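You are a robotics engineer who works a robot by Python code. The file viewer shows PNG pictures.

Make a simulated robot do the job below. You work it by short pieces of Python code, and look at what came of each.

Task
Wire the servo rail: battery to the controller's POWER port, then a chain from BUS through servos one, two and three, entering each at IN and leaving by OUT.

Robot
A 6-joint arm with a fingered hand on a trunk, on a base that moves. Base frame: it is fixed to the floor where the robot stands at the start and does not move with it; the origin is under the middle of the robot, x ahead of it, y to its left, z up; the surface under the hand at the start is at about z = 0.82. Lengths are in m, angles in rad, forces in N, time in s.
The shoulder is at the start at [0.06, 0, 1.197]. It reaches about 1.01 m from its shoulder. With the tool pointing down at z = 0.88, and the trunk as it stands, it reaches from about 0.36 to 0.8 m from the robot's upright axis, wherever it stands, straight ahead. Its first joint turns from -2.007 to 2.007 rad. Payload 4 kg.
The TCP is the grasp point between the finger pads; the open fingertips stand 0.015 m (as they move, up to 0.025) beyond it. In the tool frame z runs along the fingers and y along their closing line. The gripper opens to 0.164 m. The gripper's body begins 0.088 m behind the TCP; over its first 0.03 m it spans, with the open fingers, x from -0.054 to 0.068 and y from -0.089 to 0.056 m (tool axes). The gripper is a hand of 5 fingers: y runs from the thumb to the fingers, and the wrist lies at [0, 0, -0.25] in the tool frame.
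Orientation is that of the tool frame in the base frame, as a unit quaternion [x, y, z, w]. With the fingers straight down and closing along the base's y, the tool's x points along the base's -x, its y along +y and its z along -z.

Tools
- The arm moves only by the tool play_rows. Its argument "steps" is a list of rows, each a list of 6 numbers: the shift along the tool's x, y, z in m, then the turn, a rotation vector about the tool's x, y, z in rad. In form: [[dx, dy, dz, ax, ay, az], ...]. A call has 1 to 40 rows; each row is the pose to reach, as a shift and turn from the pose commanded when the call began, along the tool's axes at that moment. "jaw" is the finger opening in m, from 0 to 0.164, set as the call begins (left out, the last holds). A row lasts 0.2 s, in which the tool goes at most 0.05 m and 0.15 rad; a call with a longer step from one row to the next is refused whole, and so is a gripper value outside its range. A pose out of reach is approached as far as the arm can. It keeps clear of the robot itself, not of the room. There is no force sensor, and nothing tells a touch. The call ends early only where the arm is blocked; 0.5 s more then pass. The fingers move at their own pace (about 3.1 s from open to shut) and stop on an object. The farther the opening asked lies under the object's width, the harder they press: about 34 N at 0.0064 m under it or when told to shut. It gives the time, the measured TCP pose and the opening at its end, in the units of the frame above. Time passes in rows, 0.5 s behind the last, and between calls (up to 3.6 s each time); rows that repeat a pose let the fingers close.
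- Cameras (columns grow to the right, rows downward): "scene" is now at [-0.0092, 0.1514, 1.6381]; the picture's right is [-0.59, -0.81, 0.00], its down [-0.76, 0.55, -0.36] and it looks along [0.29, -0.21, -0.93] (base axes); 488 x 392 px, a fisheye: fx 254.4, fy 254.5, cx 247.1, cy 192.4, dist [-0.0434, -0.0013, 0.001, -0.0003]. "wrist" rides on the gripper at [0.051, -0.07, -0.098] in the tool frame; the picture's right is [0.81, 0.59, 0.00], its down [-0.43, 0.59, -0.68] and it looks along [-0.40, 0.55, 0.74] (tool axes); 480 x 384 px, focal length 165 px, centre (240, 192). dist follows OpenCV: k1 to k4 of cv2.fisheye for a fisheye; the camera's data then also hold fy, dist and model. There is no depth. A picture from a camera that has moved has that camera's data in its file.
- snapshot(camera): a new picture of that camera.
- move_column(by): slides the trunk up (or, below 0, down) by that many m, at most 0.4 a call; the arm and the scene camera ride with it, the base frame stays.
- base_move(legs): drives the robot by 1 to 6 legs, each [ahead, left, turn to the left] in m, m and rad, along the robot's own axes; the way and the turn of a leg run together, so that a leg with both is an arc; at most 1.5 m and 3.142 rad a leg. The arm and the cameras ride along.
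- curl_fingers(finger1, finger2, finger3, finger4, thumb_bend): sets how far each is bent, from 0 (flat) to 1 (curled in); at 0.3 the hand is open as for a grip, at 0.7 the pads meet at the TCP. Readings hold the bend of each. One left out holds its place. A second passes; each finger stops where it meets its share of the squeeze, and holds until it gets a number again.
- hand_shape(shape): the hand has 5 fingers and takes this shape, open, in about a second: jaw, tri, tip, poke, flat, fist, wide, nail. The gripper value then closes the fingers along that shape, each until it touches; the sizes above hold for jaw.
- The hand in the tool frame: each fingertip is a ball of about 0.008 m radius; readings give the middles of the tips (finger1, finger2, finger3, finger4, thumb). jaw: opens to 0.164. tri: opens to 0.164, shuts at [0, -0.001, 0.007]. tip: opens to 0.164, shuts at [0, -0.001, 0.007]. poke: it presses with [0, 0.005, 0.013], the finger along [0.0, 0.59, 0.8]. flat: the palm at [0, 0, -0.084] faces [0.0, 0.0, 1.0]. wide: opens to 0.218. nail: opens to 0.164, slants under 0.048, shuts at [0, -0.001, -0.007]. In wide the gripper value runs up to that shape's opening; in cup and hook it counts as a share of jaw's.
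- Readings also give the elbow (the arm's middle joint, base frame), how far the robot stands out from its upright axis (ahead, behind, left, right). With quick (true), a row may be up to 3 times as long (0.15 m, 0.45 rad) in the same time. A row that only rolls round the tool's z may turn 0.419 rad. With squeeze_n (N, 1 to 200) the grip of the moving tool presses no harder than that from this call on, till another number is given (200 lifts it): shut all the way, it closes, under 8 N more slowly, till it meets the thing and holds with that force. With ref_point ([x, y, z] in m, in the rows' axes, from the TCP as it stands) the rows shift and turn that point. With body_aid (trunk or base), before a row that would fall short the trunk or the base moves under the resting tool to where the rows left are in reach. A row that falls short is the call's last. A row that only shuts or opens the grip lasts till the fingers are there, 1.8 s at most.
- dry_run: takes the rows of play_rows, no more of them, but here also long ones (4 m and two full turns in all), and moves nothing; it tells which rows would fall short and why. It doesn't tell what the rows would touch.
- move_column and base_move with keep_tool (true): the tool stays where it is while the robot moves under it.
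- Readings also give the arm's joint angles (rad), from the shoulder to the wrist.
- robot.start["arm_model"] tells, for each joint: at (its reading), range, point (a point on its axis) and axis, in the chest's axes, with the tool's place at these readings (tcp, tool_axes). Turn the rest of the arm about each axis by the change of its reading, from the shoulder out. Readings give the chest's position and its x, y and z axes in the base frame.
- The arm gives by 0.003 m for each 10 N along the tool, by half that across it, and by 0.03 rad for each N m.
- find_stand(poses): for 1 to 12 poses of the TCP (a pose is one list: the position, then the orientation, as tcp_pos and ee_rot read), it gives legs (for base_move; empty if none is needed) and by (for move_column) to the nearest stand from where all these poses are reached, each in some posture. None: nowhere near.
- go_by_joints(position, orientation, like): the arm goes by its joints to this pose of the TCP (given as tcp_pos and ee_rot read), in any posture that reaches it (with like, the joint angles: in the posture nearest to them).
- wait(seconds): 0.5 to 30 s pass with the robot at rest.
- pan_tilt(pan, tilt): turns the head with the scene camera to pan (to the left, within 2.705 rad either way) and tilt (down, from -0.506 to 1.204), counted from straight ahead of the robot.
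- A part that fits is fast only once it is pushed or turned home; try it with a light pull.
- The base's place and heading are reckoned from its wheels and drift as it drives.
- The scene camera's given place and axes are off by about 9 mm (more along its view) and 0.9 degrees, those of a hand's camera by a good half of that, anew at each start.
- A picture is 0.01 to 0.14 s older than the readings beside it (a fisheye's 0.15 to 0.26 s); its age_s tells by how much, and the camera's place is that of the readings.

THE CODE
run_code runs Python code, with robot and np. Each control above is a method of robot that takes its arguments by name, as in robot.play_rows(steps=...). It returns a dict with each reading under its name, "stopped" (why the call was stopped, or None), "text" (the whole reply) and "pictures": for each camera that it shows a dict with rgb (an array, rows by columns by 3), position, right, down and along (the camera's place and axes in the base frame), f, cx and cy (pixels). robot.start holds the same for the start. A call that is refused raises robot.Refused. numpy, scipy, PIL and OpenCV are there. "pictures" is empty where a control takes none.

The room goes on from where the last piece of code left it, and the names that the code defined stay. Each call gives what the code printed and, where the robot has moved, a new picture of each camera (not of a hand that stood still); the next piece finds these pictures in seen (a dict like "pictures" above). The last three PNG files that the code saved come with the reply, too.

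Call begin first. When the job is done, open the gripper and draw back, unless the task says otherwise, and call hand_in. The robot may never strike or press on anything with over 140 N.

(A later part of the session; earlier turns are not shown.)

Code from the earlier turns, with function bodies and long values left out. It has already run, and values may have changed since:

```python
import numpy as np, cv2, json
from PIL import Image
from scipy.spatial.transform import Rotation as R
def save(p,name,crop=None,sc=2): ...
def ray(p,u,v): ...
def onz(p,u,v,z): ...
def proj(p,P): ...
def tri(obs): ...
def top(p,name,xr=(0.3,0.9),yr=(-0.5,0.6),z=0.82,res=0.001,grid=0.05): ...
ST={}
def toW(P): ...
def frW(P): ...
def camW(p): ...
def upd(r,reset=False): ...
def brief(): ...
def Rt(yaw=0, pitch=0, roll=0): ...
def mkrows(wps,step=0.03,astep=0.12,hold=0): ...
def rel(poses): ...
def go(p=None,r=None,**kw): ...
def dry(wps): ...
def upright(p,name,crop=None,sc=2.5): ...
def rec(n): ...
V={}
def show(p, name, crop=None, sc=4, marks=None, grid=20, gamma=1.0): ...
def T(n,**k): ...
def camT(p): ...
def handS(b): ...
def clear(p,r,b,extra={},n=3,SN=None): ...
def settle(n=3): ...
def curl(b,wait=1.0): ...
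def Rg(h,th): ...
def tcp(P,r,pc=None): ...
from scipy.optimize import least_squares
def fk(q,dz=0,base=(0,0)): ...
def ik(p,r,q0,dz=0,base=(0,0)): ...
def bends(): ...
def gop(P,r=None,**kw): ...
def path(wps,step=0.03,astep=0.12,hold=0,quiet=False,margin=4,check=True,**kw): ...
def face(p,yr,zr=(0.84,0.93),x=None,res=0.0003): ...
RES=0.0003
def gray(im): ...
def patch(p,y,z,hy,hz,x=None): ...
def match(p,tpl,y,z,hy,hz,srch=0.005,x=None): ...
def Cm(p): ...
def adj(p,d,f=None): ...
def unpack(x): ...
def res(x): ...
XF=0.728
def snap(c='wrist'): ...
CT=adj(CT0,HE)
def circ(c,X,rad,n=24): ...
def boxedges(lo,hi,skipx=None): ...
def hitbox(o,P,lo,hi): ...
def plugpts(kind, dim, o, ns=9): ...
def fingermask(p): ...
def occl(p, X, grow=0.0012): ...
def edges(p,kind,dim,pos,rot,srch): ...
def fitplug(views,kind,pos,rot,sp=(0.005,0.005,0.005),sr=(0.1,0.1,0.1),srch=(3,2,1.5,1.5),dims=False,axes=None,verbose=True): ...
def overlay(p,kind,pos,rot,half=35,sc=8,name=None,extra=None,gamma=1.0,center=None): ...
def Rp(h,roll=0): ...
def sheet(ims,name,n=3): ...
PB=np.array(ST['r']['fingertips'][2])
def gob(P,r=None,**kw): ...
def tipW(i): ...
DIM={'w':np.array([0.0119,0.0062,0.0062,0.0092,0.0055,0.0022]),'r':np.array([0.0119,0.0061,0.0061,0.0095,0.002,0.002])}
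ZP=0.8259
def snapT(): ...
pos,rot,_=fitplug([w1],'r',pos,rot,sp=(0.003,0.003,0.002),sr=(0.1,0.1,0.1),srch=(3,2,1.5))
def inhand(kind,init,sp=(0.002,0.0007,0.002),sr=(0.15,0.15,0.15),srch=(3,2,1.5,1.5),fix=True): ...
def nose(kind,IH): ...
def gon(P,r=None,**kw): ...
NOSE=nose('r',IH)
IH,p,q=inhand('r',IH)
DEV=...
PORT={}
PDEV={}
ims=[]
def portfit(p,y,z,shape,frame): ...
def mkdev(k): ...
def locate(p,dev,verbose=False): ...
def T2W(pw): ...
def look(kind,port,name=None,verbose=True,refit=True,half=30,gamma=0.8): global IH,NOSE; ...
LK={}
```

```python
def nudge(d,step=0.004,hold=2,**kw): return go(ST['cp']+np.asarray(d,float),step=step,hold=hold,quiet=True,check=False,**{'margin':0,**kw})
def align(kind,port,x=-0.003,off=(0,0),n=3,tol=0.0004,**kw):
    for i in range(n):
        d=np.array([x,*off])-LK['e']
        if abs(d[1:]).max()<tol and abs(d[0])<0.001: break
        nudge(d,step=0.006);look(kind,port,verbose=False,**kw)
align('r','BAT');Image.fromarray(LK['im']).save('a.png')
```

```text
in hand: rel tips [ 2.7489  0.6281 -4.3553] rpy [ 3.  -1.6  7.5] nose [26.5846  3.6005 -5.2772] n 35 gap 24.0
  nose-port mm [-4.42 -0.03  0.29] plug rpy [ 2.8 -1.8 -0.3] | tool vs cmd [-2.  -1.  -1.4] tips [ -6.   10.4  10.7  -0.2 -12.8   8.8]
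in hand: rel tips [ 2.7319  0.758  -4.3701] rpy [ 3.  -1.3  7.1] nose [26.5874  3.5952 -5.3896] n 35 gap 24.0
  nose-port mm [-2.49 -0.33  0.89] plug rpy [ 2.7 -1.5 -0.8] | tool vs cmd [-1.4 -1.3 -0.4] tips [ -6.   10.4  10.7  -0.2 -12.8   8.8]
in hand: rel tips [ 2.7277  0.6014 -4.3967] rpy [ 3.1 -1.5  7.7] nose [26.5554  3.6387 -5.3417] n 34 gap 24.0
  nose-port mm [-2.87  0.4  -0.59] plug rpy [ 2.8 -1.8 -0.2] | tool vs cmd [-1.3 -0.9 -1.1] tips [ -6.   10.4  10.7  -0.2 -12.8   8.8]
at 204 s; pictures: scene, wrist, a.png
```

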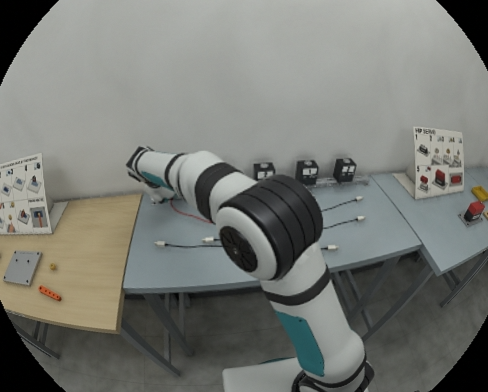

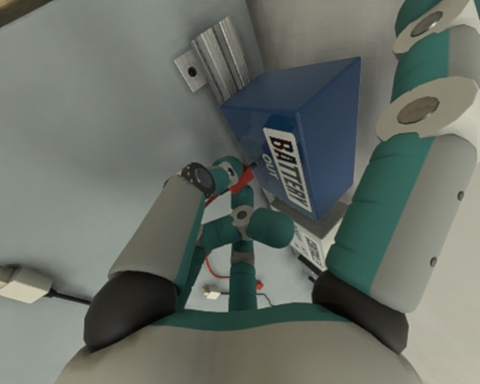

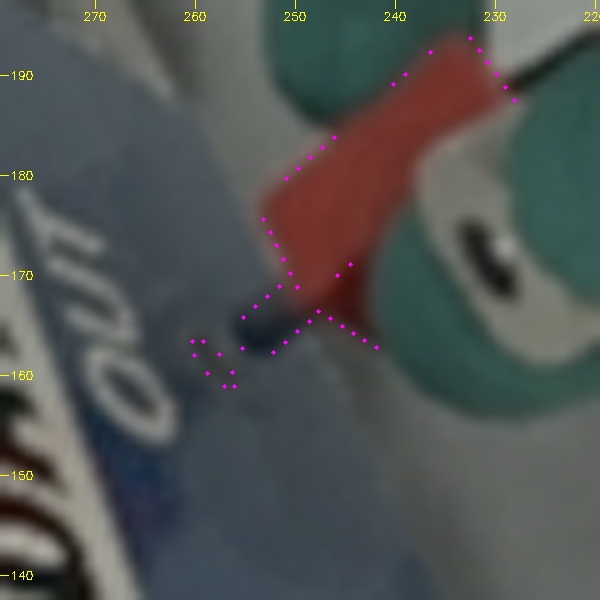

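```python
ims=[]
nudge([0.002,-0.0002,0.0003]);look('r','BAT');ims.append(LK['im'])
for i in range(3):
    nudge([0.002,0,0]);look('r','BAT');ims.append(LK['im']);brief()
sheet(ims,'a.png',2)
```

```text
in hand: rel tips [ 2.8249  0.6735 -4.4343] rpy [ 3.3 -1.3  7.2] nose [26.675   3.5537 -5.4522] n 33 gap 24.0
loc [0.87, 0.94, 0.97, 0.95, 0.0] shift [-0.4315 -0.3498  0.2201] res 0.8
  nose-port mm [-1.09  0.39  0.11] plug rpy [ 3.  -1.6 -0.6] | tool vs cmd [-1.6 -0.7 -0.6] tips [ -6.   10.4  10.7  -0.2 -12.8   8.8]
in hand: rel tips [ 2.9268  0.7159 -4.446 ] rpy [ 3.7 -2.7  7.8] nose [26.7317  3.7953 -4.9384] n 32 gap 24.0
loc [0.84, 0.94, 0.97, 0.95, 0.45] shift [-0.0079 -0.3353 -0.0953] res 0.8
  nose-port mm [0.3  0.73 0.45] plug rpy [ 3.5 -3.  -0. ] | tool vs cmd [-2.3 -0.6 -0.7] tips [ -6.   10.4  10.7  -0.2 -12.8   8.8]
t 205.1 p [0.7035 0.3282 0.883 ] err [ 0.0002 -0.0005 -0.0001] rerr [-0.0034 -0.0061  0.0021] w 0.0985 stop None J [-0.609, 0.52, 0.0, 1.351, -0.543, 0.869, 2.276]
in hand: rel tips [ 2.3909  0.7888 -4.4103] rpy [ 3.7 -2.4  8.1] nose [26.1863  3.9777 -5.0283] n 36 gap 24.0
loc [0.8, 0.94, 0.97, 0.94, 0.43] shift [-0.5823 -0.6589  0.4002] res 0.6
  nose-port mm [1.32 0.71 0.64] plug rpy [ 3.4 -2.6  0.2] | tool vs cmd [-2.8 -0.8 -0.4] tips [ -6.   10.4  10.7  -0.2 -12.8   8.8]
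t 206.1 p [0.7048 0.3291 0.8829] err [-0.0005  0.0004 -0.0002] rerr [-0.0034 -0.0061  0.0021] w 0.0985 stop None J [-0.607, 0.524, 0.0, 1.344, -0.539, 0.871, 2.272]
in hand: rel tips [ 2.0146  0.8616 -4.5452] rpy [ 3.6 -3.   6.7] nose [25.8648  3.5466 -4.941 ] n 36 gap 24.0
loc [0.78, 0.95, 0.96, 0.93, 0.43] shift [-0.397  -0.1382 -0.395 ] res 0.6
  nose-port mm [2.27 0.74 0.56] plug rpy [ 3.4 -3.1 -1. ] | tool vs cmd [-3.4 -0.5 -0.5] tips [ -6.   10.4  10.7  -0.2 -12.8   8.8]
t 206.8 p [0.7055 0.3298 0.8818] err [-0.0018  0.0011 -0.0013] rerr [-0.005  -0.0022  0.0014] w 0.0985 stop None J [-0.606, 0.529, 0.0, 1.337, -0.536, 0.873, 2.269]
at 207 s; pictures: scene, wrist, a.png
```

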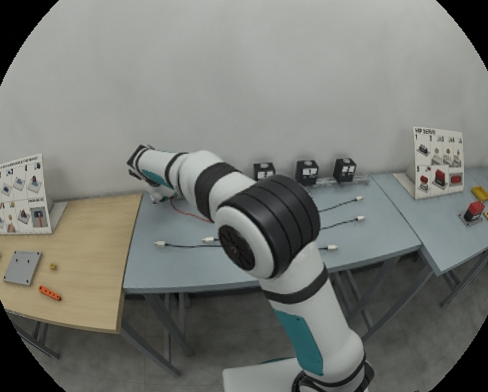

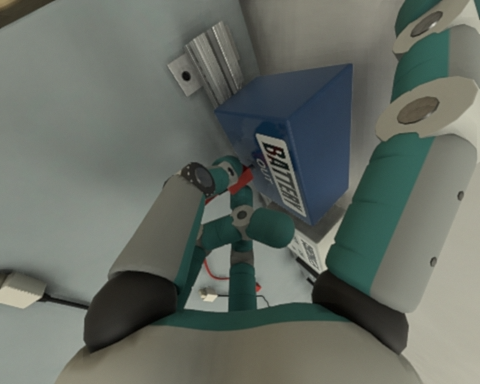

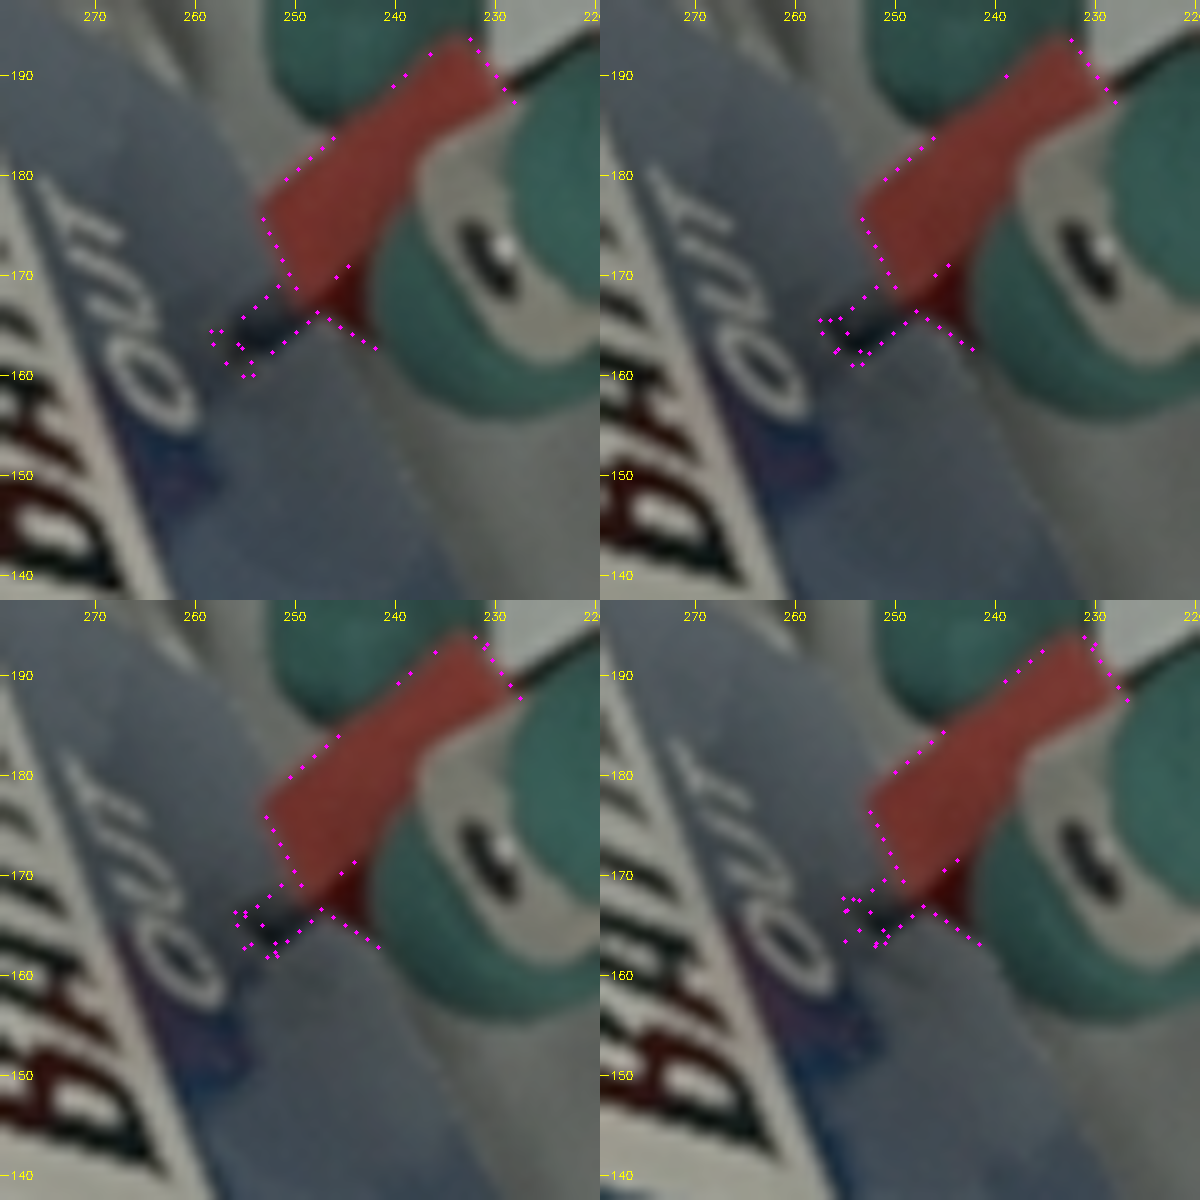

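```python
ims=[]
for i in range(2):
    nudge([0.0015,-0.0003,-0.0002]);look('r','BAT');ims.append(LK['im']);brief()
sheet(ims,'a.png',2)
```

```text
in hand: rel tips [ 2.7583  0.9235 -5.0576] rpy [ 4.7 -3.4  5.7] nose [25.4935  3.0171 -5.3884] n 35 gap 24.3
loc [0.75, 0.95, 0.95, 0.93, 0.41] shift [-1.1065 -0.3767 -0.6393] res 0.5
  nose-port mm [ 3.23  0.11 -0.06] plug rpy [ 4.5 -3.4 -2.1] | tool vs cmd [-3.5 -0.3 -0.5] tips [ -8.   10.2   9.5  -0.2 -12.8   8.8]
t 207.5 p [0.7064 0.3286 0.8816] err [-0.0025  0.0002 -0.0013] rerr [-0.005  -0.0022  0.0014] w 0.0983 stop None J [-0.604, 0.532, 0.0, 1.332, -0.534, 0.874, 2.265]
in hand: rel tips [ 2.0859  0.2435 -4.1733] rpy [ 5.9 -4.5  6.1] nose [24.0764  3.6032 -4.6505] n 40 gap 25.4
loc [0.72, 0.95, 0.96, 0.93, 0.42] shift [-0.5632 -0.3238  0.4358] res 0.5
  nose-port mm [3.68 0.17 0.52] plug rpy [ 5.5 -4.5 -1.7] | tool vs cmd [-3.2 -0.7 -0.4] tips [ -9.3   9.1  10.    0.1 -14.4   8.4]
t 208.2 p [0.7089 0.3276 0.8829] err [-0.0014 -0.0005  0.0002] rerr [-0.005  -0.0022  0.0014] w 0.0983 stop None J [-0.602, 0.538, 0.0, 1.326, -0.532, 0.874, 2.26]
at 208 s; pictures: scene, wrist, a.png
```

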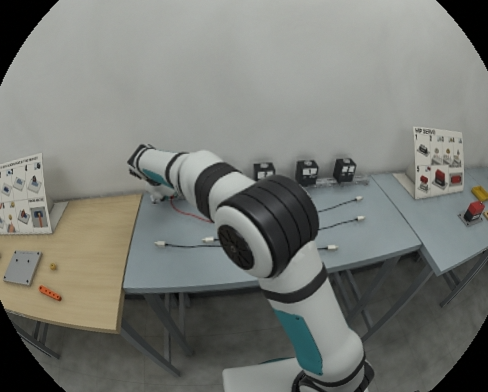

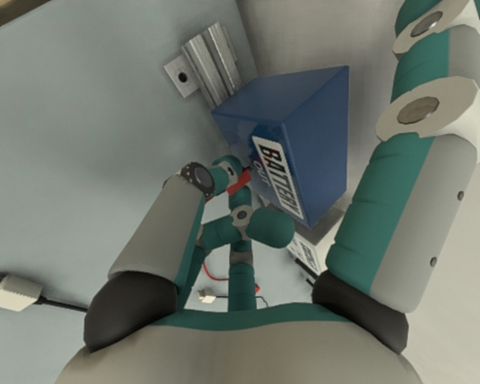

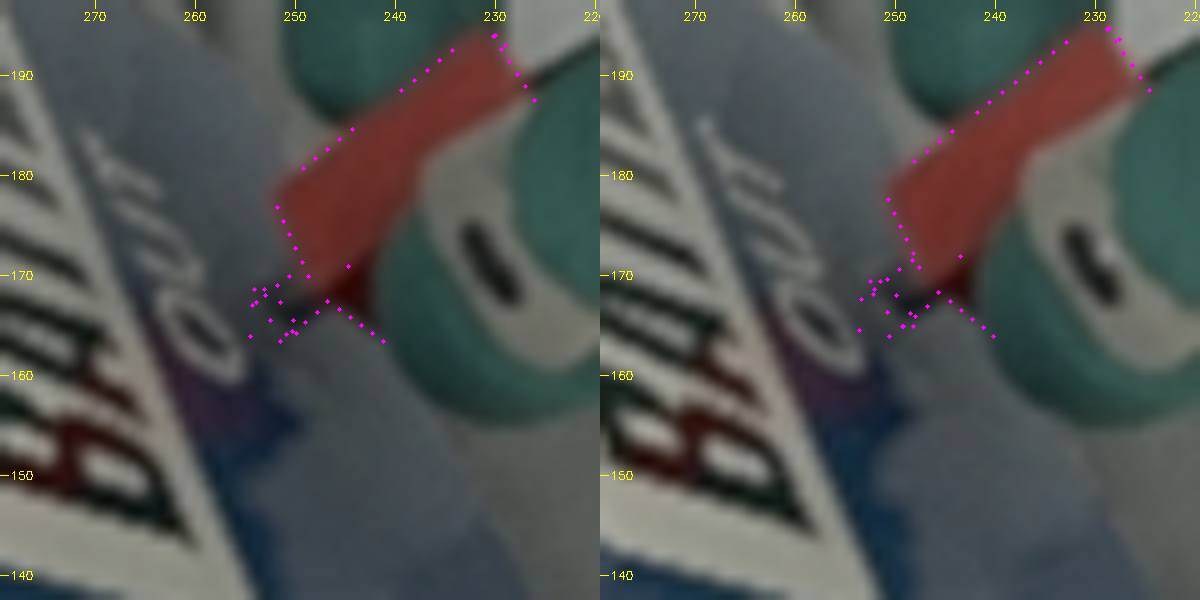

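```python
ims=[]
r=curl([None,None,0.72,None,0.72],0.5);print(r['bend'])
look('r','BAT');ims.append(LK['im']);brief()
nudge([0.0015,0,-0.0003]);look('r','BAT');ims.append(LK['im']);brief()
sheet(ims,'a.png',2)
```

```text
[0.09, 0.01, 0.61, 1.0, 0.75]
in hand: rel tips [  0.4633   9.0359 -13.2555] rpy [ 5.1 -1.5 10. ] nose [25.1855 -0.522  -9.7199] n 14 gap 23.6
loc [0.71, 0.91, 0.9, 0.9, 0.0] shift [-0.5822 -0.3845 -0.6042] res 0.6
  nose-port mm [ 4.72  0.29 -4.13] plug rpy [ 5.2 -1.8  2.3] | tool vs cmd [-2.8  3.5 -0.1] tips [-8.2 21.3 13.5  0.2  4.  -0.2]
t 209.7 p [0.7082 0.3329 0.8829] err [-0.0021  0.0047  0.0002] rerr [ 0.0044 -0.0047  0.0044] w 0.102 stop None J [-0.604, 0.536, 0.0, 1.325, -0.529, 0.867, 2.26]
in hand: rel tips [ -0.6317   8.5511 -13.1724] rpy [ 4.  -2.1 11.5] nose [23.9756 -0.4419 -9.3993] n 16 gap 23.6
loc [0.7, 0.91, 0.91, 0.9, 0.0] shift [-0.6646 -0.4427 -0.6563] res 0.5
  nose-port mm [ 3.76  0.61 -3.77] plug rpy [ 4.1 -2.3  3.8] | tool vs cmd [-4.1  3.6  0.3] tips [-8.2 21.3 13.5  0.2  4.  -0.2]
t 210.3 p [0.7085 0.333  0.883 ] err [-0.0033  0.0049  0.0006] rerr [ 0.0039 -0.0026  0.0062] w 0.102 stop None J [-0.604, 0.539, 0.0, 1.319, -0.525, 0.871, 2.257]
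at 210 s; pictures: scene, wrist, a.png
```

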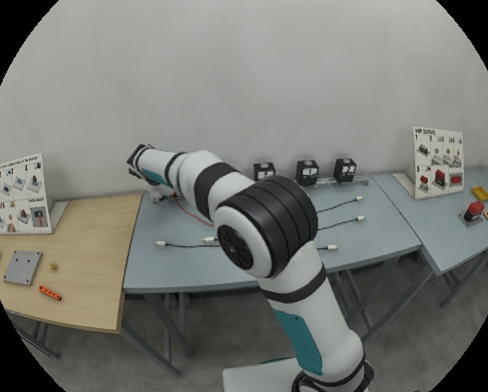

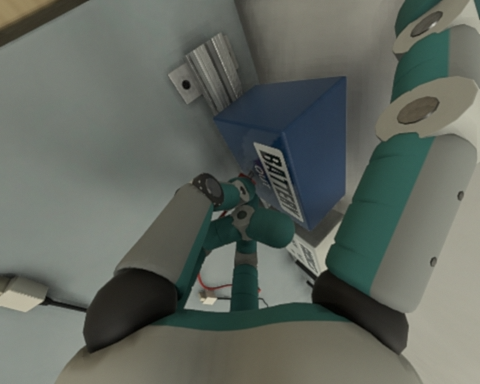

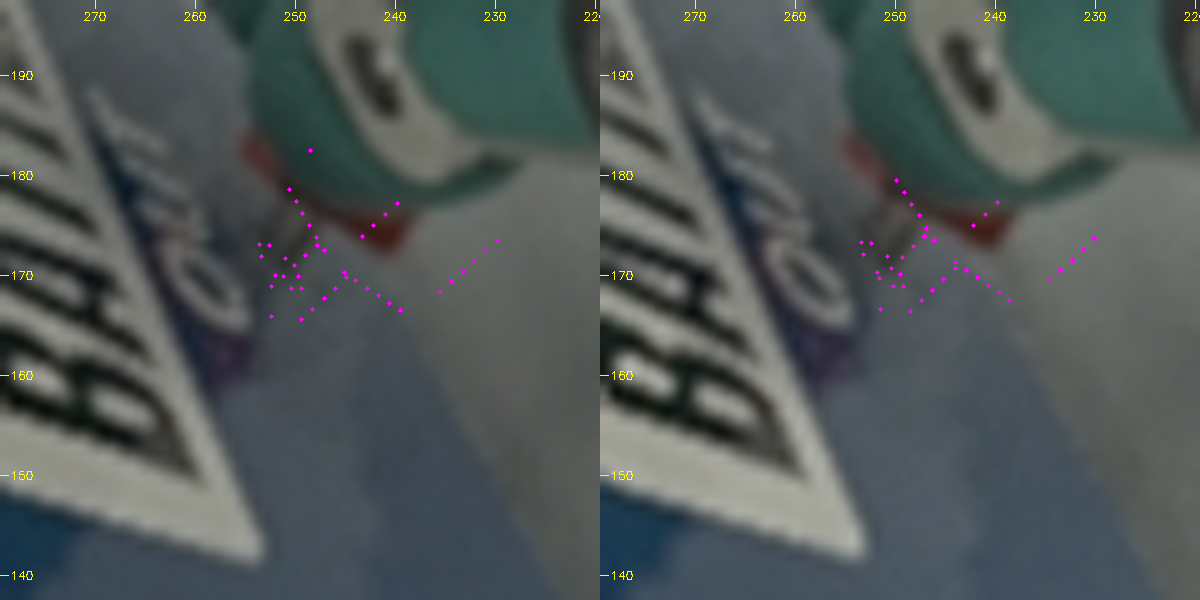

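```python
nudge([-0.004,0.005,0]);brief();a=snap()
nudge([-0.008,0,0]);brief();b=snap()
nudge([-0.02,0,0]);brief();c=snap();print(ST['r']['fingertips'])
sheet([show(q,None,(210,140,290,220),5,grid=10,gamma=0.8) for q in (a,b,c)],'a.png')
```

```text
t 211.4 p [0.7094 0.3332 0.8831] err [0.0016 0.0001 0.0007] rerr [-0.0013 -0.0043  0.0026] w 0.1021 stop None J [-0.611, 0.541, 0.0, 1.319, -0.536, 0.874, 2.269]
t 212.8 p [0.7009 0.3329 0.8826] err [ 0.0011 -0.0002  0.0002] rerr [-0.0051 -0.0041  0.0014] w 0.0979 stop None J [-0.618, 0.52, 0.0, 1.351, -0.546, 0.873, 2.286]
t 214.3 p [0.6805 0.3332 0.8817] err [ 0.0007  0.0001 -0.0007] rerr [-0.0034 -0.0061  0.0021] w 0.0993 stop None J [-0.639, 0.473, 0.0, 1.424, -0.565, 0.86, 2.327]
[[0.1098, -0.0359, -0.0086], [0.0699, 0.0952, -0.0113], [-0.0017, 0.0087, 0.0059], [0.0203, 0.0058, -0.0462], [0.0, -0.0054, 0.0047]]
at 214 s; pictures: scene, wrist, a.png
```

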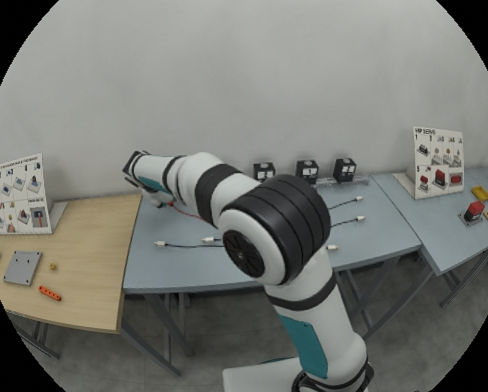

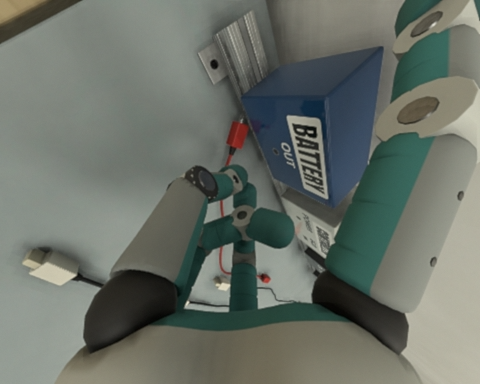

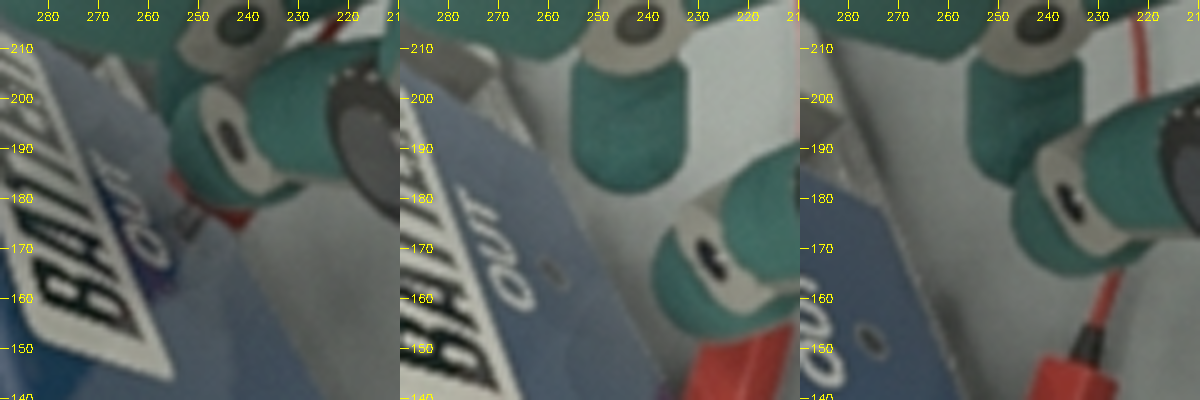

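```python
curl([None,None,0.6,None,0.6],0)
gop([0.64,0.36,0.885],Rg(10,30),hold=3)
w=snap();top(w,'a.png',xr=(0.5,0.78),yr=(-0.05,0.45),z=0.826,res=0.0004,grid=0.02)
show(w,'b.png',None,2.5)
```

```text
t 216.9 p [0.6407 0.3601 0.8931] err [ 0.0002  0.     -0.0003] rerr [-0.002  -0.0022  0.0021] w 0.096 stop None J [-0.637, 0.382, 0.0, 1.497, -0.318, 0.806, 1.887]
at 217 s; pictures: scene, wrist, a.png, b.png
```

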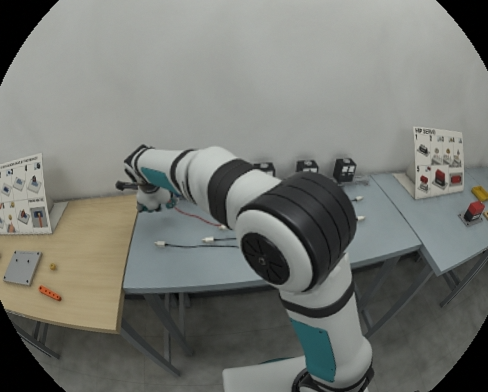

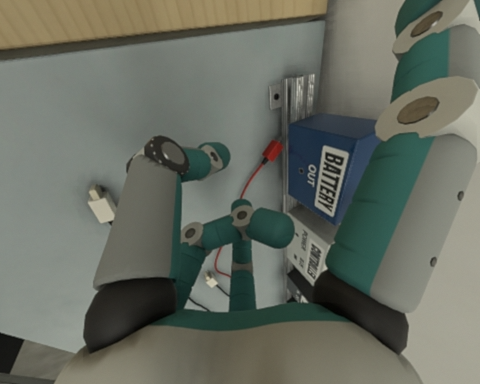

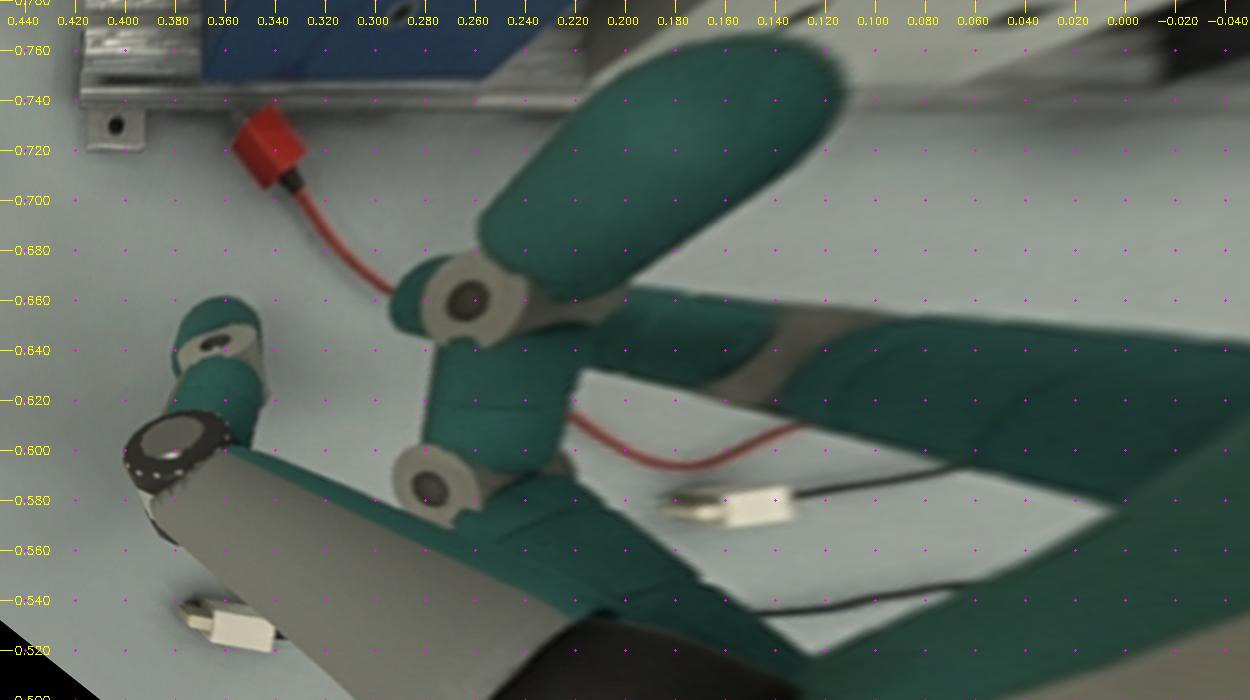

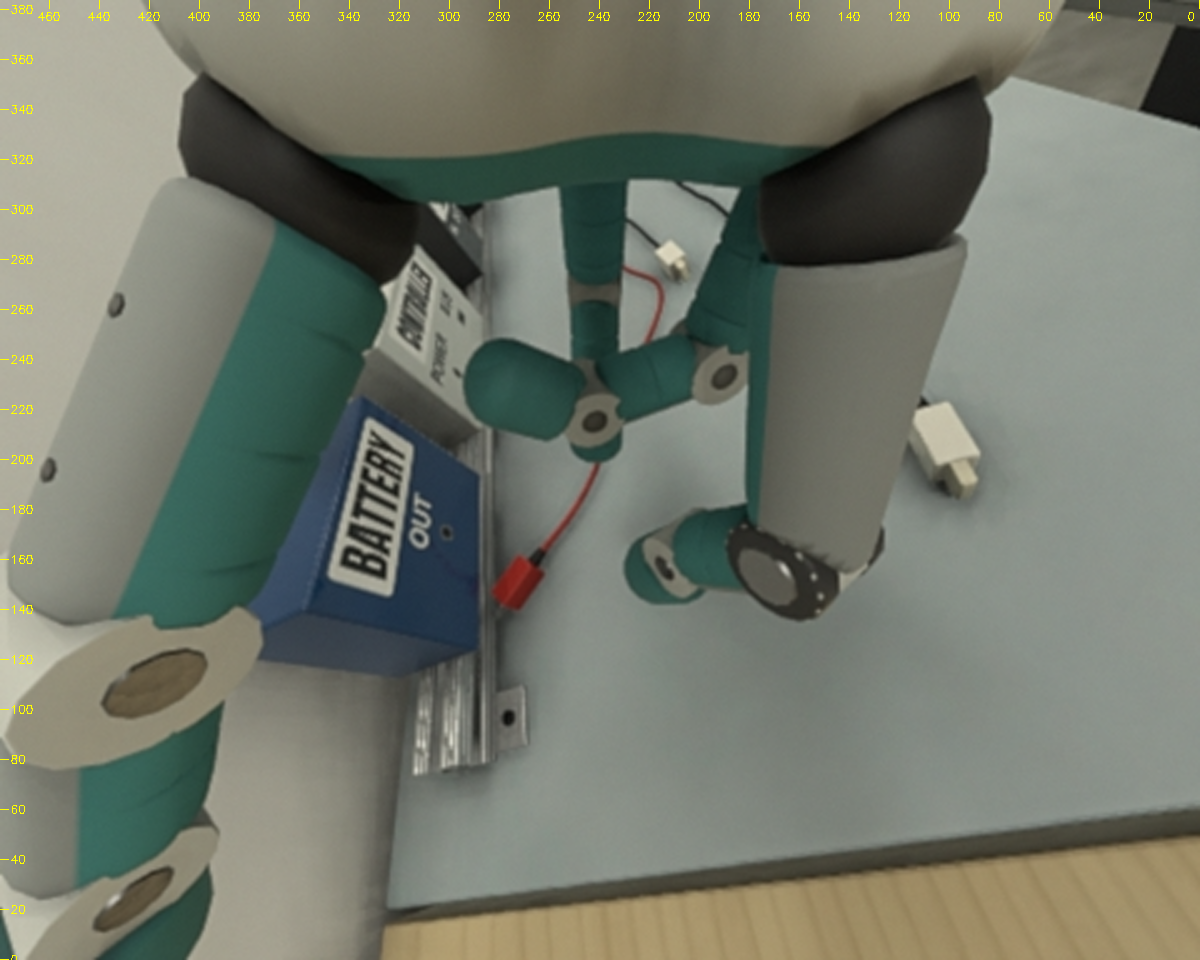

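```python
def probe_mode():
    b=bends()
    if b[3]>0.5: curl([None,None,0.3,None,0.0],0.5)
    curl([0,0,0.3,0,0],2.0)
    global PB;PB=np.array(ST['r']['fingertips'][2])
def pinch_mode(b=0.62):
    if bends()[3]<0.9: curl([0,0,0.3,1.0,0.3],2.0)
    curl([None,None,b,None,b],0.7)
gop([0.60,0.32,0.90],Rg(50,20),quiet=True)
probe_mode()
gob([0.69,0.305,0.87],Rt(-54,0),quiet=True)
gob([0.708,0.305,0.85],hold=1,quiet=True)
gob([0.708,0.305,0.8295],margin=0,step=0.008,hold=1)
w0=snap()
gob([0.645,0.335,0.8295],margin=0,step=0.008,hold=1)
w1=snap()
gob([0.655,0.335,0.835],margin=0,quiet=True);gob([0.68,0.30,0.875],hold=2)
w=snap();top(w,'a.png',xr=(0.5,0.78),yr=(-0.05,0.45),z=0.826,res=0.0004,grid=0.02)
sheet([show(q,None,(160,180,320,290),4,grid=0) for q in (w0,w1)],'b.png',2)
```

```text
t 227.2 p [0.6179 0.306  0.8354] err [-0.      0.0009 -0.0005] rerr [-0.0012 -0.0016 -0.0002] w 0.1227 stop None J [-0.499, 0.602, 0.0, 1.229, 0.002, 1.309, -0.127]
t 229.6 p [0.5548 0.3351 0.8359] err [-0.0002 -0.     -0.    ] rerr [-0.0012 -0.0016 -0.0002] w 0.1227 stop None J [-0.595, 0.485, 0.0, 1.41, 0.002, 1.244, -0.031]
t 231.2 p [0.5902 0.3    0.8805] err [ 0.0003 -0.0001 -0.0009] rerr [ 0.0016 -0.0012 -0.0002] w 0.1227 stop None J [-0.515, 0.494, 0.0, 1.283, 0.002, 1.363, -0.112]
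at 231 s; pictures: scene, wrist, a.png, b.png
```

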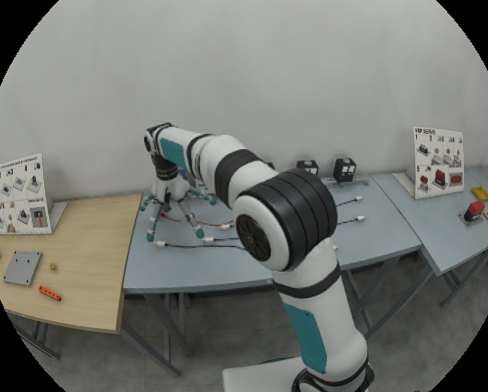

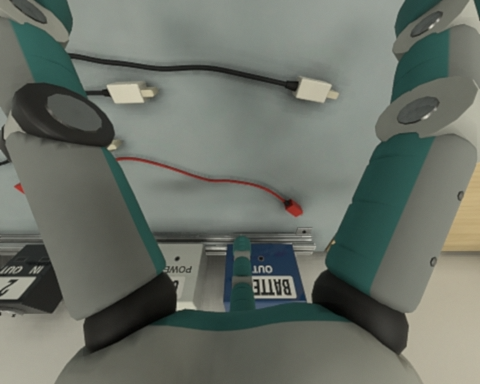

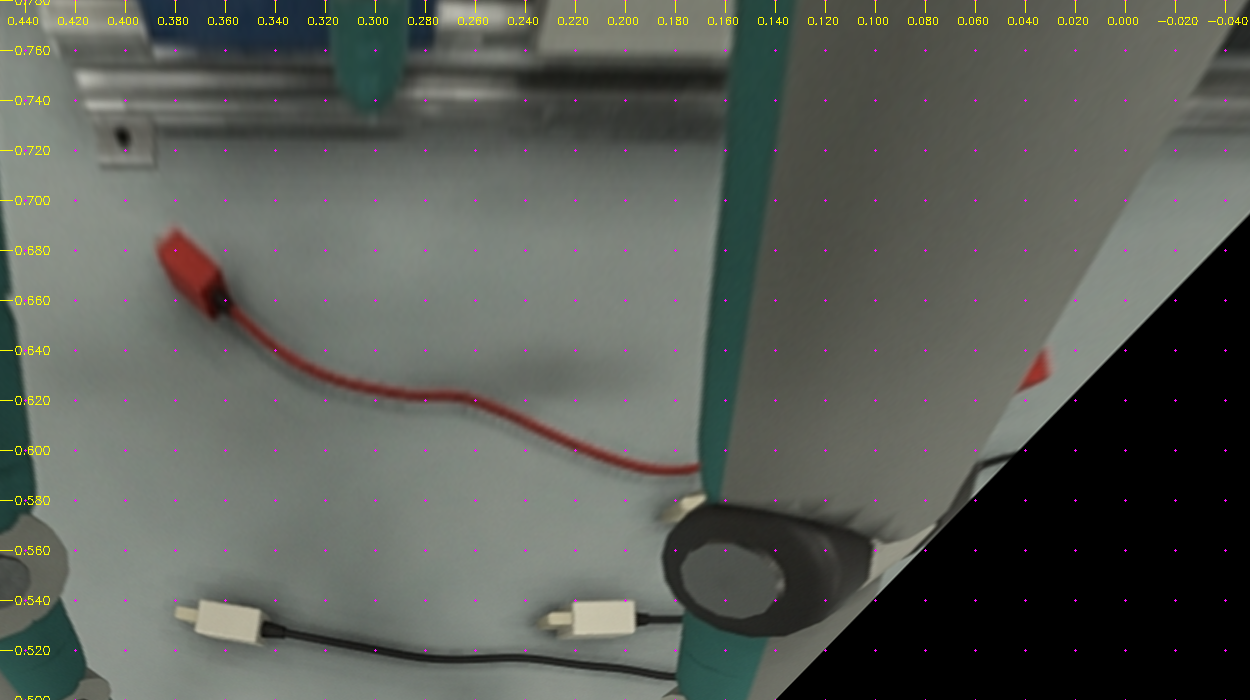

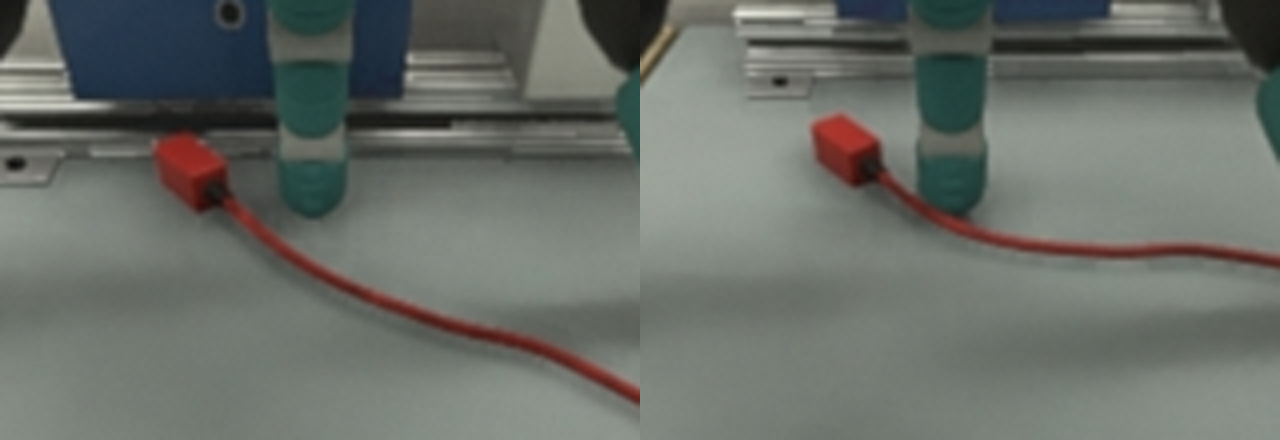

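```python
gob([0.665,0.335,0.85],quiet=True)
gob([0.665,0.335,0.8295],margin=0,step=0.008,hold=1,quiet=True)
gob([0.607,0.345,0.8295],margin=0,step=0.008,hold=1,quiet=True)
gob([0.615,0.343,0.836],margin=0,quiet=True);gob([0.70,0.36,0.87],hold=2)
w=snap();top(w,'a.png',xr=(0.5,0.78),yr=(0.1,0.5),z=0.826,res=0.0004,grid=0.02)
def blob(p,kind,guess,rad=0.03):
    res=0.0005;im=top(p,None,xr=(guess[0]-rad,guess[0]+rad),yr=(guess[1]-rad,guess[1]+rad),z=0.827,res=res,grid=0).astype(float)
    if kind=='r': m=(im[...,0]>1.6*im[...,1])&(im[...,0]>50)
    else: m=((im[...,0]-im[...,2])>0.07*im[...,0]+2)&(im[...,0]>im[...,1]-2)&(im[...,0]>90)
    m=cv2.morphologyEx(m.astype(np.uint8),cv2.MORPH_OPEN,np.ones((13,13),np.uint8))
    n,lab,st,ce=cv2.connectedComponentsWithStats(m);i=1+st[1:,4].argmax()
    return np.array([guess[0]+rad-ce[i][1]*res,guess[1]+rad-ce[i][0]*res,ZP])
def ontable(p,kind,pos,h,rolls=(0,),dh=(-12,0,12),free=False):
    best=None;ps=p if isinstance(p,list) else [p]
    for ro in rolls:
        for d in dh:
            a,b,inf=fitplug(ps,kind,[pos[0],pos[1],ZP],Rp(h+d,ro),sp=(0.004,0.004,0.0004),sr=((0.02,0.02,0.2) if ro==0 else (0.02,0.2,0.02)) if not free else (0.3,0.2,0.2),srch=(5,3,2,1.5),verbose=False)
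            Es=[edges(q,kind,DIM[kind],a,b,1.2) for q in ps];sc_=sum((E['w']*np.exp(-0.5*(((proj(q,b.apply(E['P'])+a)-E['q'])*E['n']).sum(1)/0.5)**2)).sum() for q,E in zip(ps,Es))/sum(len(E['w']) for E in Es)
            if best is None or sc_>best[0]: best=(sc_,a,b)
    print('plug',best[1],'rpy',best[2].as_euler('xyz',degrees=True).round(1),'score',round(best[0],2));return best[1],best[2]
def head(rot): v=rot.apply([1,0,0]);return np.degrees(np.arctan2(v[1],v[0]))
pos,rot=ontable(w,'r',blob(w,'r',(0.635,0.38)),55,dh=(-20,-10,0,10,20));overlay(w,'r',pos,rot,25,12,'b.png')
r=Rg(head(rot),35);print(clear(tcp(pos+[0,0,0.003],r),r,[0,0,0.64,1,0.64],n=4))
```

```text
Traceback (most recent call last):
  File "code43", line 5, in <module>
    gob([0.615,0.343,0.836],margin=0,quiet=True);gob([0.70,0.36,0.87],hold=2)
                                                 ~~~^^^^^^^^^^^^^^^^^^^^^^^^^
  File "code27", line 12, in gob
    return go(tcp(P,r,PB),r,**kw)
  File "code4", line 48, in go
    return path([(ST['cp'] if p is None else p,ST['cR'] if r is None else r)],**kw)
  File "code23", line 9, in path
    if 'every row is in reach' not in t: raise RuntimeError(t)
                                         ^^^^^^^^^^^^^^^^^^^^^
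RuntimeError: would fall short: row 3 (row 3: joint 5 at its end (1 is at the shoulder); short by 0.009 m and 0.0 rad; the last pose is in reach with the trunk moved by 0.05 m; with body_aid the robot looks for a place from which the rows are in reach)
fingertips at the last pose, as now bent (base frame): [[0.497, 0.438, 0.884], [0.608, 0.52, 0.887], [0.693, 0.43, 0.869], [0.674, 0.308, 0.886], [0.537, 0.306, 0.888]]
at 236 s; pictures: scene, wrist
```

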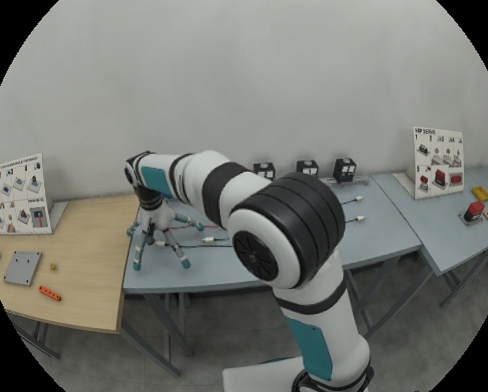

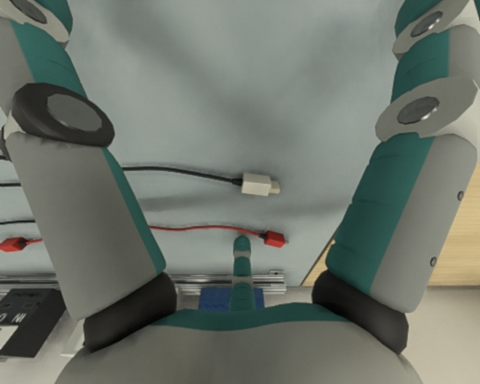

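```python
gob([0.62,0.343,0.86],quiet=True);gob([0.70,0.36,0.89],Rt(-54,12),hold=2)
w=snap();top(w,'a.png',xr=(0.5,0.78),yr=(0.1,0.5),z=0.826,res=0.0004,grid=0.02)
def blob(p,kind,guess,rad=0.03):
    res=0.0005;im=top(p,None,xr=(guess[0]-rad,guess[0]+rad),yr=(guess[1]-rad,guess[1]+rad),z=0.827,res=res,grid=0).astype(float)
    if kind=='r': m=(im[...,0]>1.6*im[...,1])&(im[...,0]>50)
    else: m=((im[...,0]-im[...,2])>0.07*im[...,0]+2)&(im[...,0]>im[...,1]-2)&(im[...,0]>90)
    m=cv2.morphologyEx(m.astype(np.uint8),cv2.MORPH_OPEN,np.ones((13,13),np.uint8))
    n,lab,st,ce=cv2.connectedComponentsWithStats(m);i=1+st[1:,4].argmax()
    return np.array([guess[0]+rad-ce[i][1]*res,guess[1]+rad-ce[i][0]*res,ZP])
def ontable(p,kind,pos,h,rolls=(0,),dh=(-12,0,12),free=False):
    best=None;ps=p if isinstance(p,list) else [p]
    for ro in rolls:
        for d in dh:
            a,b,inf=fitplug(ps,kind,[pos[0],pos[1],ZP],Rp(h+d,ro),sp=(0.004,0.004,0.0004 if not free else 0.0015),sr=((0.02,0.02,0.2) if ro==0 else (0.02,0.2,0.02)) if not free else (0.3,0.2,0.2),srch=(5,3,2,1.5),verbose=False)
            Es=[edges(q,kind,DIM[kind],a,b,1.2) for q in ps];sc_=sum((E['w']*np.exp(-0.5*(((proj(q,b.apply(E['P'])+a)-E['q'])*E['n']).sum(1)/0.5)**2)).sum() for q,E in zip(ps,Es))/sum(len(E['w']) for E in Es)
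            if best is None or sc_>best[0]: best=(sc_,a,b)
    print('plug',best[1],'rpy',best[2].as_euler('xyz',degrees=True).round(1),'score',round(best[0],2));return best[1],best[2]
def head(rot): v=rot.apply([1,0,0]);return np.degrees(np.arctan2(v[1],v[0]))
pos,rot=ontable(w,'r',blob(w,'r',(0.615,0.385)),65,dh=(-20,-10,0,10,20));overlay(w,'r',pos,rot,25,12,'b.png')
r=Rg(head(rot),35);print(clear(tcp(pos+[0,0,0.003],r),r,[0,0,0.64,1,0.64],n=4))
```

```text
t 237.6 p [0.6122 0.3597 0.8783] err [ 0.0016 -0.0003  0.0008] rerr [-0.005   0.0005 -0.    ] w 0.1227 stop None J [-0.625, 0.52, 0.0, 1.262, -0.134, 1.192, 0.037]
plug [0.6184 0.3834 0.8258] rpy [-0.5 -0.1 65.7] score 0.54
[(np.float64(-0.2), 'table', 'f3.2'), (np.float64(30.7), 'bat', 'f2.1'), (np.float64(47.8), 'rail', 'f2.2'), (np.float64(82.6), 'wall', 'f2.2')]
at 238 s; pictures: scene, wrist, a.png, b.png
```

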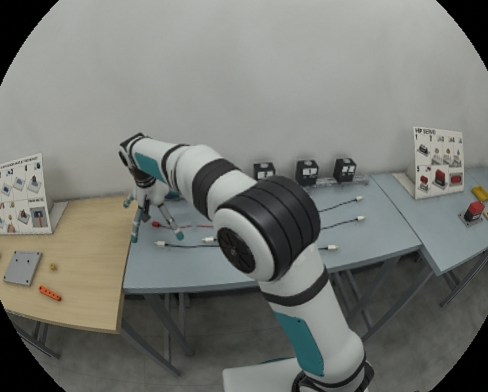

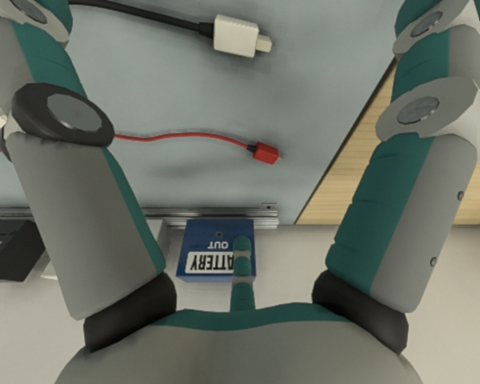

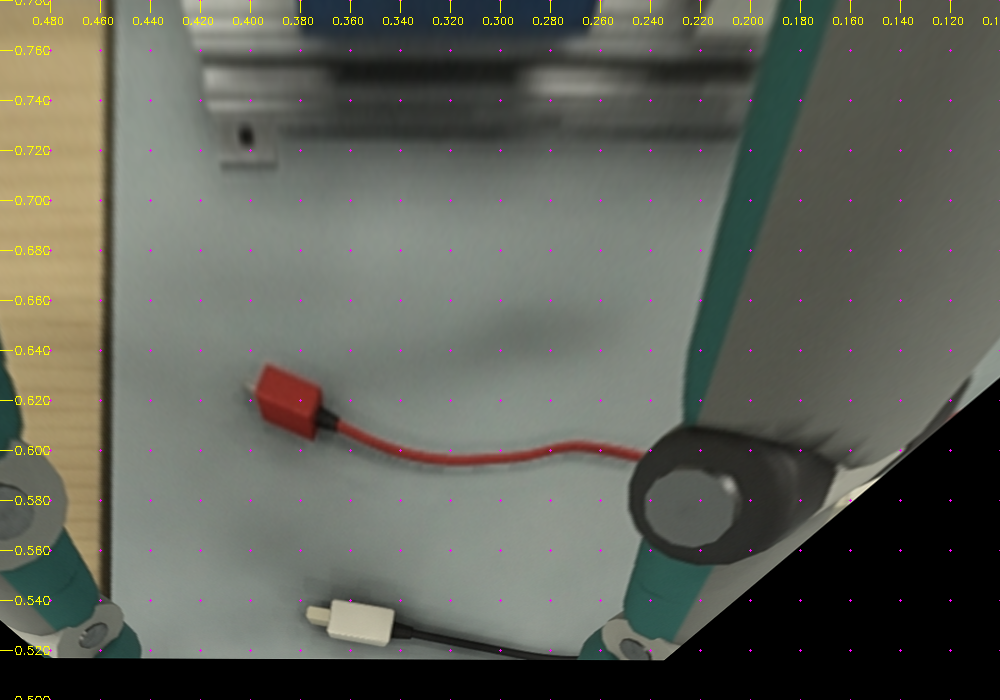

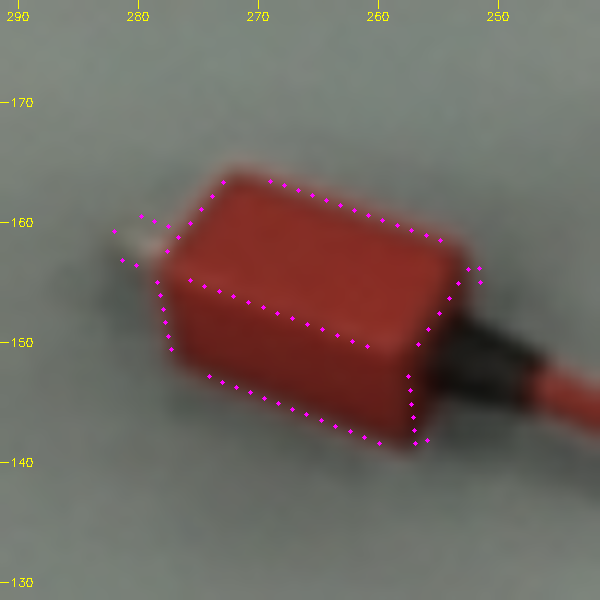

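```python
def hover(kind,pos,rot,name='a.png',rolls=(0,),dyaw=0):
    h=head(rot)+dyaw;r=Rg(h,35);f=np.array([np.cos(np.radians(h)),np.sin(np.radians(h)),0]);l=np.array([-f[1],f[0],0])
    gop([pos[0],pos[1],0.885],r,quiet=True)
    gop(np.r_[pos[:2],0.848]-0.012*f+0.006*l,r,hold=3)
    w=snap();pos,rot=ontable(w,kind,pos,head(rot),rolls=rolls,dh=(0,-5,5));overlay(w,kind,pos,rot,30,10,name);return pos,rot
def grasp(kind,pos,rot,back=0.003,z=0.828,dyaw=-3,b=0.70,name='b.png',lat=0.0):
    global IH,NOSE
    h=head(rot);f=np.array([np.cos(np.radians(h)),np.sin(np.radians(h)),0]);l=np.array([-f[1],f[0],0]);r=Rg(h+dyaw,35)
    P=np.r_[pos[:2],z]-back*f+lat*l
    curl([None,None,0.64,None,0.64],0)
    gop(P+[0,0,0.012],r,quiet=True,hold=1,step=0.008)
    gop(P+[0,0,0.003],r,hold=2,margin=-3,step=0.005,quiet=True)
    w0=snap();e=(ST['p']+T2W(w0)[0])/2-ST['cp'];print('track err',e*1000)
    gop(P-0.7*e,r,hold=2,margin=-4,step=0.005)
    w0=snap();print('tips',tipW(2),tipW(4))
    curl([None,None,b,None,b],1.0);print('tips',tipW(2),tipW(4),ST['r']['bend'])
    w1=snap()
    pos,rot,_=fitplug([w1],kind,pos+0.002*f,rot,sp=(0.003,0.003,0.001),sr=(0.1,0.1,0.15),srch=(4,3,2,1.5))
    tp_,tr=T2W(w1);IH=(tr.inv().apply(pos-tp_),tr.inv()*rot)
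    IH,p,q=inhand(kind,IH);ims=[show(w0,None,(215,145,275,205),10,grid=10),overlay(q,kind,*IH,30,10)]
    go(ST['cp']+[0,0,0.02],step=0.005,margin=-5,hold=2,quiet=True)
    IH,p,q=inhand(kind,IH);ims.append(overlay(q,kind,*IH,30,10));NOSE=nose(kind,IH)
    sheet(ims,name,3)
gob([0.69,0.36,0.92],quiet=True)
pinch_mode()
pos,rot=hover('r',pos,rot)
grasp('r',pos,rot)
```

```text
t 246.8 p [0.6086 0.3743 0.8557] err [ 0.0007 -0.0004 -0.0007] rerr [-0.0051 -0.0003 -0.0012] w 0.0963 stop None J [-0.464, 0.361, 0.0, 1.651, 0.574, 0.716, 0.215]
plug [0.6181 0.3834 0.8257] rpy [-0.3  0.1 68.7] score 0.39
track err [ 0.3723 -0.2008 -0.0827]
t 250.6 p [0.6168 0.3797 0.8395] err [ 0.0002 -0.0008  0.0031] rerr [-0.0021 -0.0002 -0.004 ] w 0.0971 stop None J [-0.466, 0.407, 0.0, 1.63, 0.592, 0.695, 0.195]
tips [0.6348 0.3708 0.8303] [0.5986 0.3865 0.8309]
tips [0.6306 0.3775 0.8303] [0.6067 0.3868 0.8288] [0.09, 0.01, 0.65, 1.0, 0.7]
fit [0.6194 0.3868 0.8249] rpy [-5.4 -0.7 68.1] n 39 rms 0.24 sd [0.8134 0.16   0.8076 2.3585 2.0677 1.6403] 
in hand: rel tips [ 5.6287 -0.0206 -5.3556] rpy [-6.6 -1.7  3.3] nose [29.9093 -0.009  -6.5128] n 39 gap 25.6
in hand: rel tips [ 6.1089 -0.4064 -5.7973] rpy [-6.6  0.8  0.9] nose [29.7099 -0.4714 -8.7134] n 38 gap 23.9
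at 254 s; pictures: scene, wrist, a.png, b.png
```

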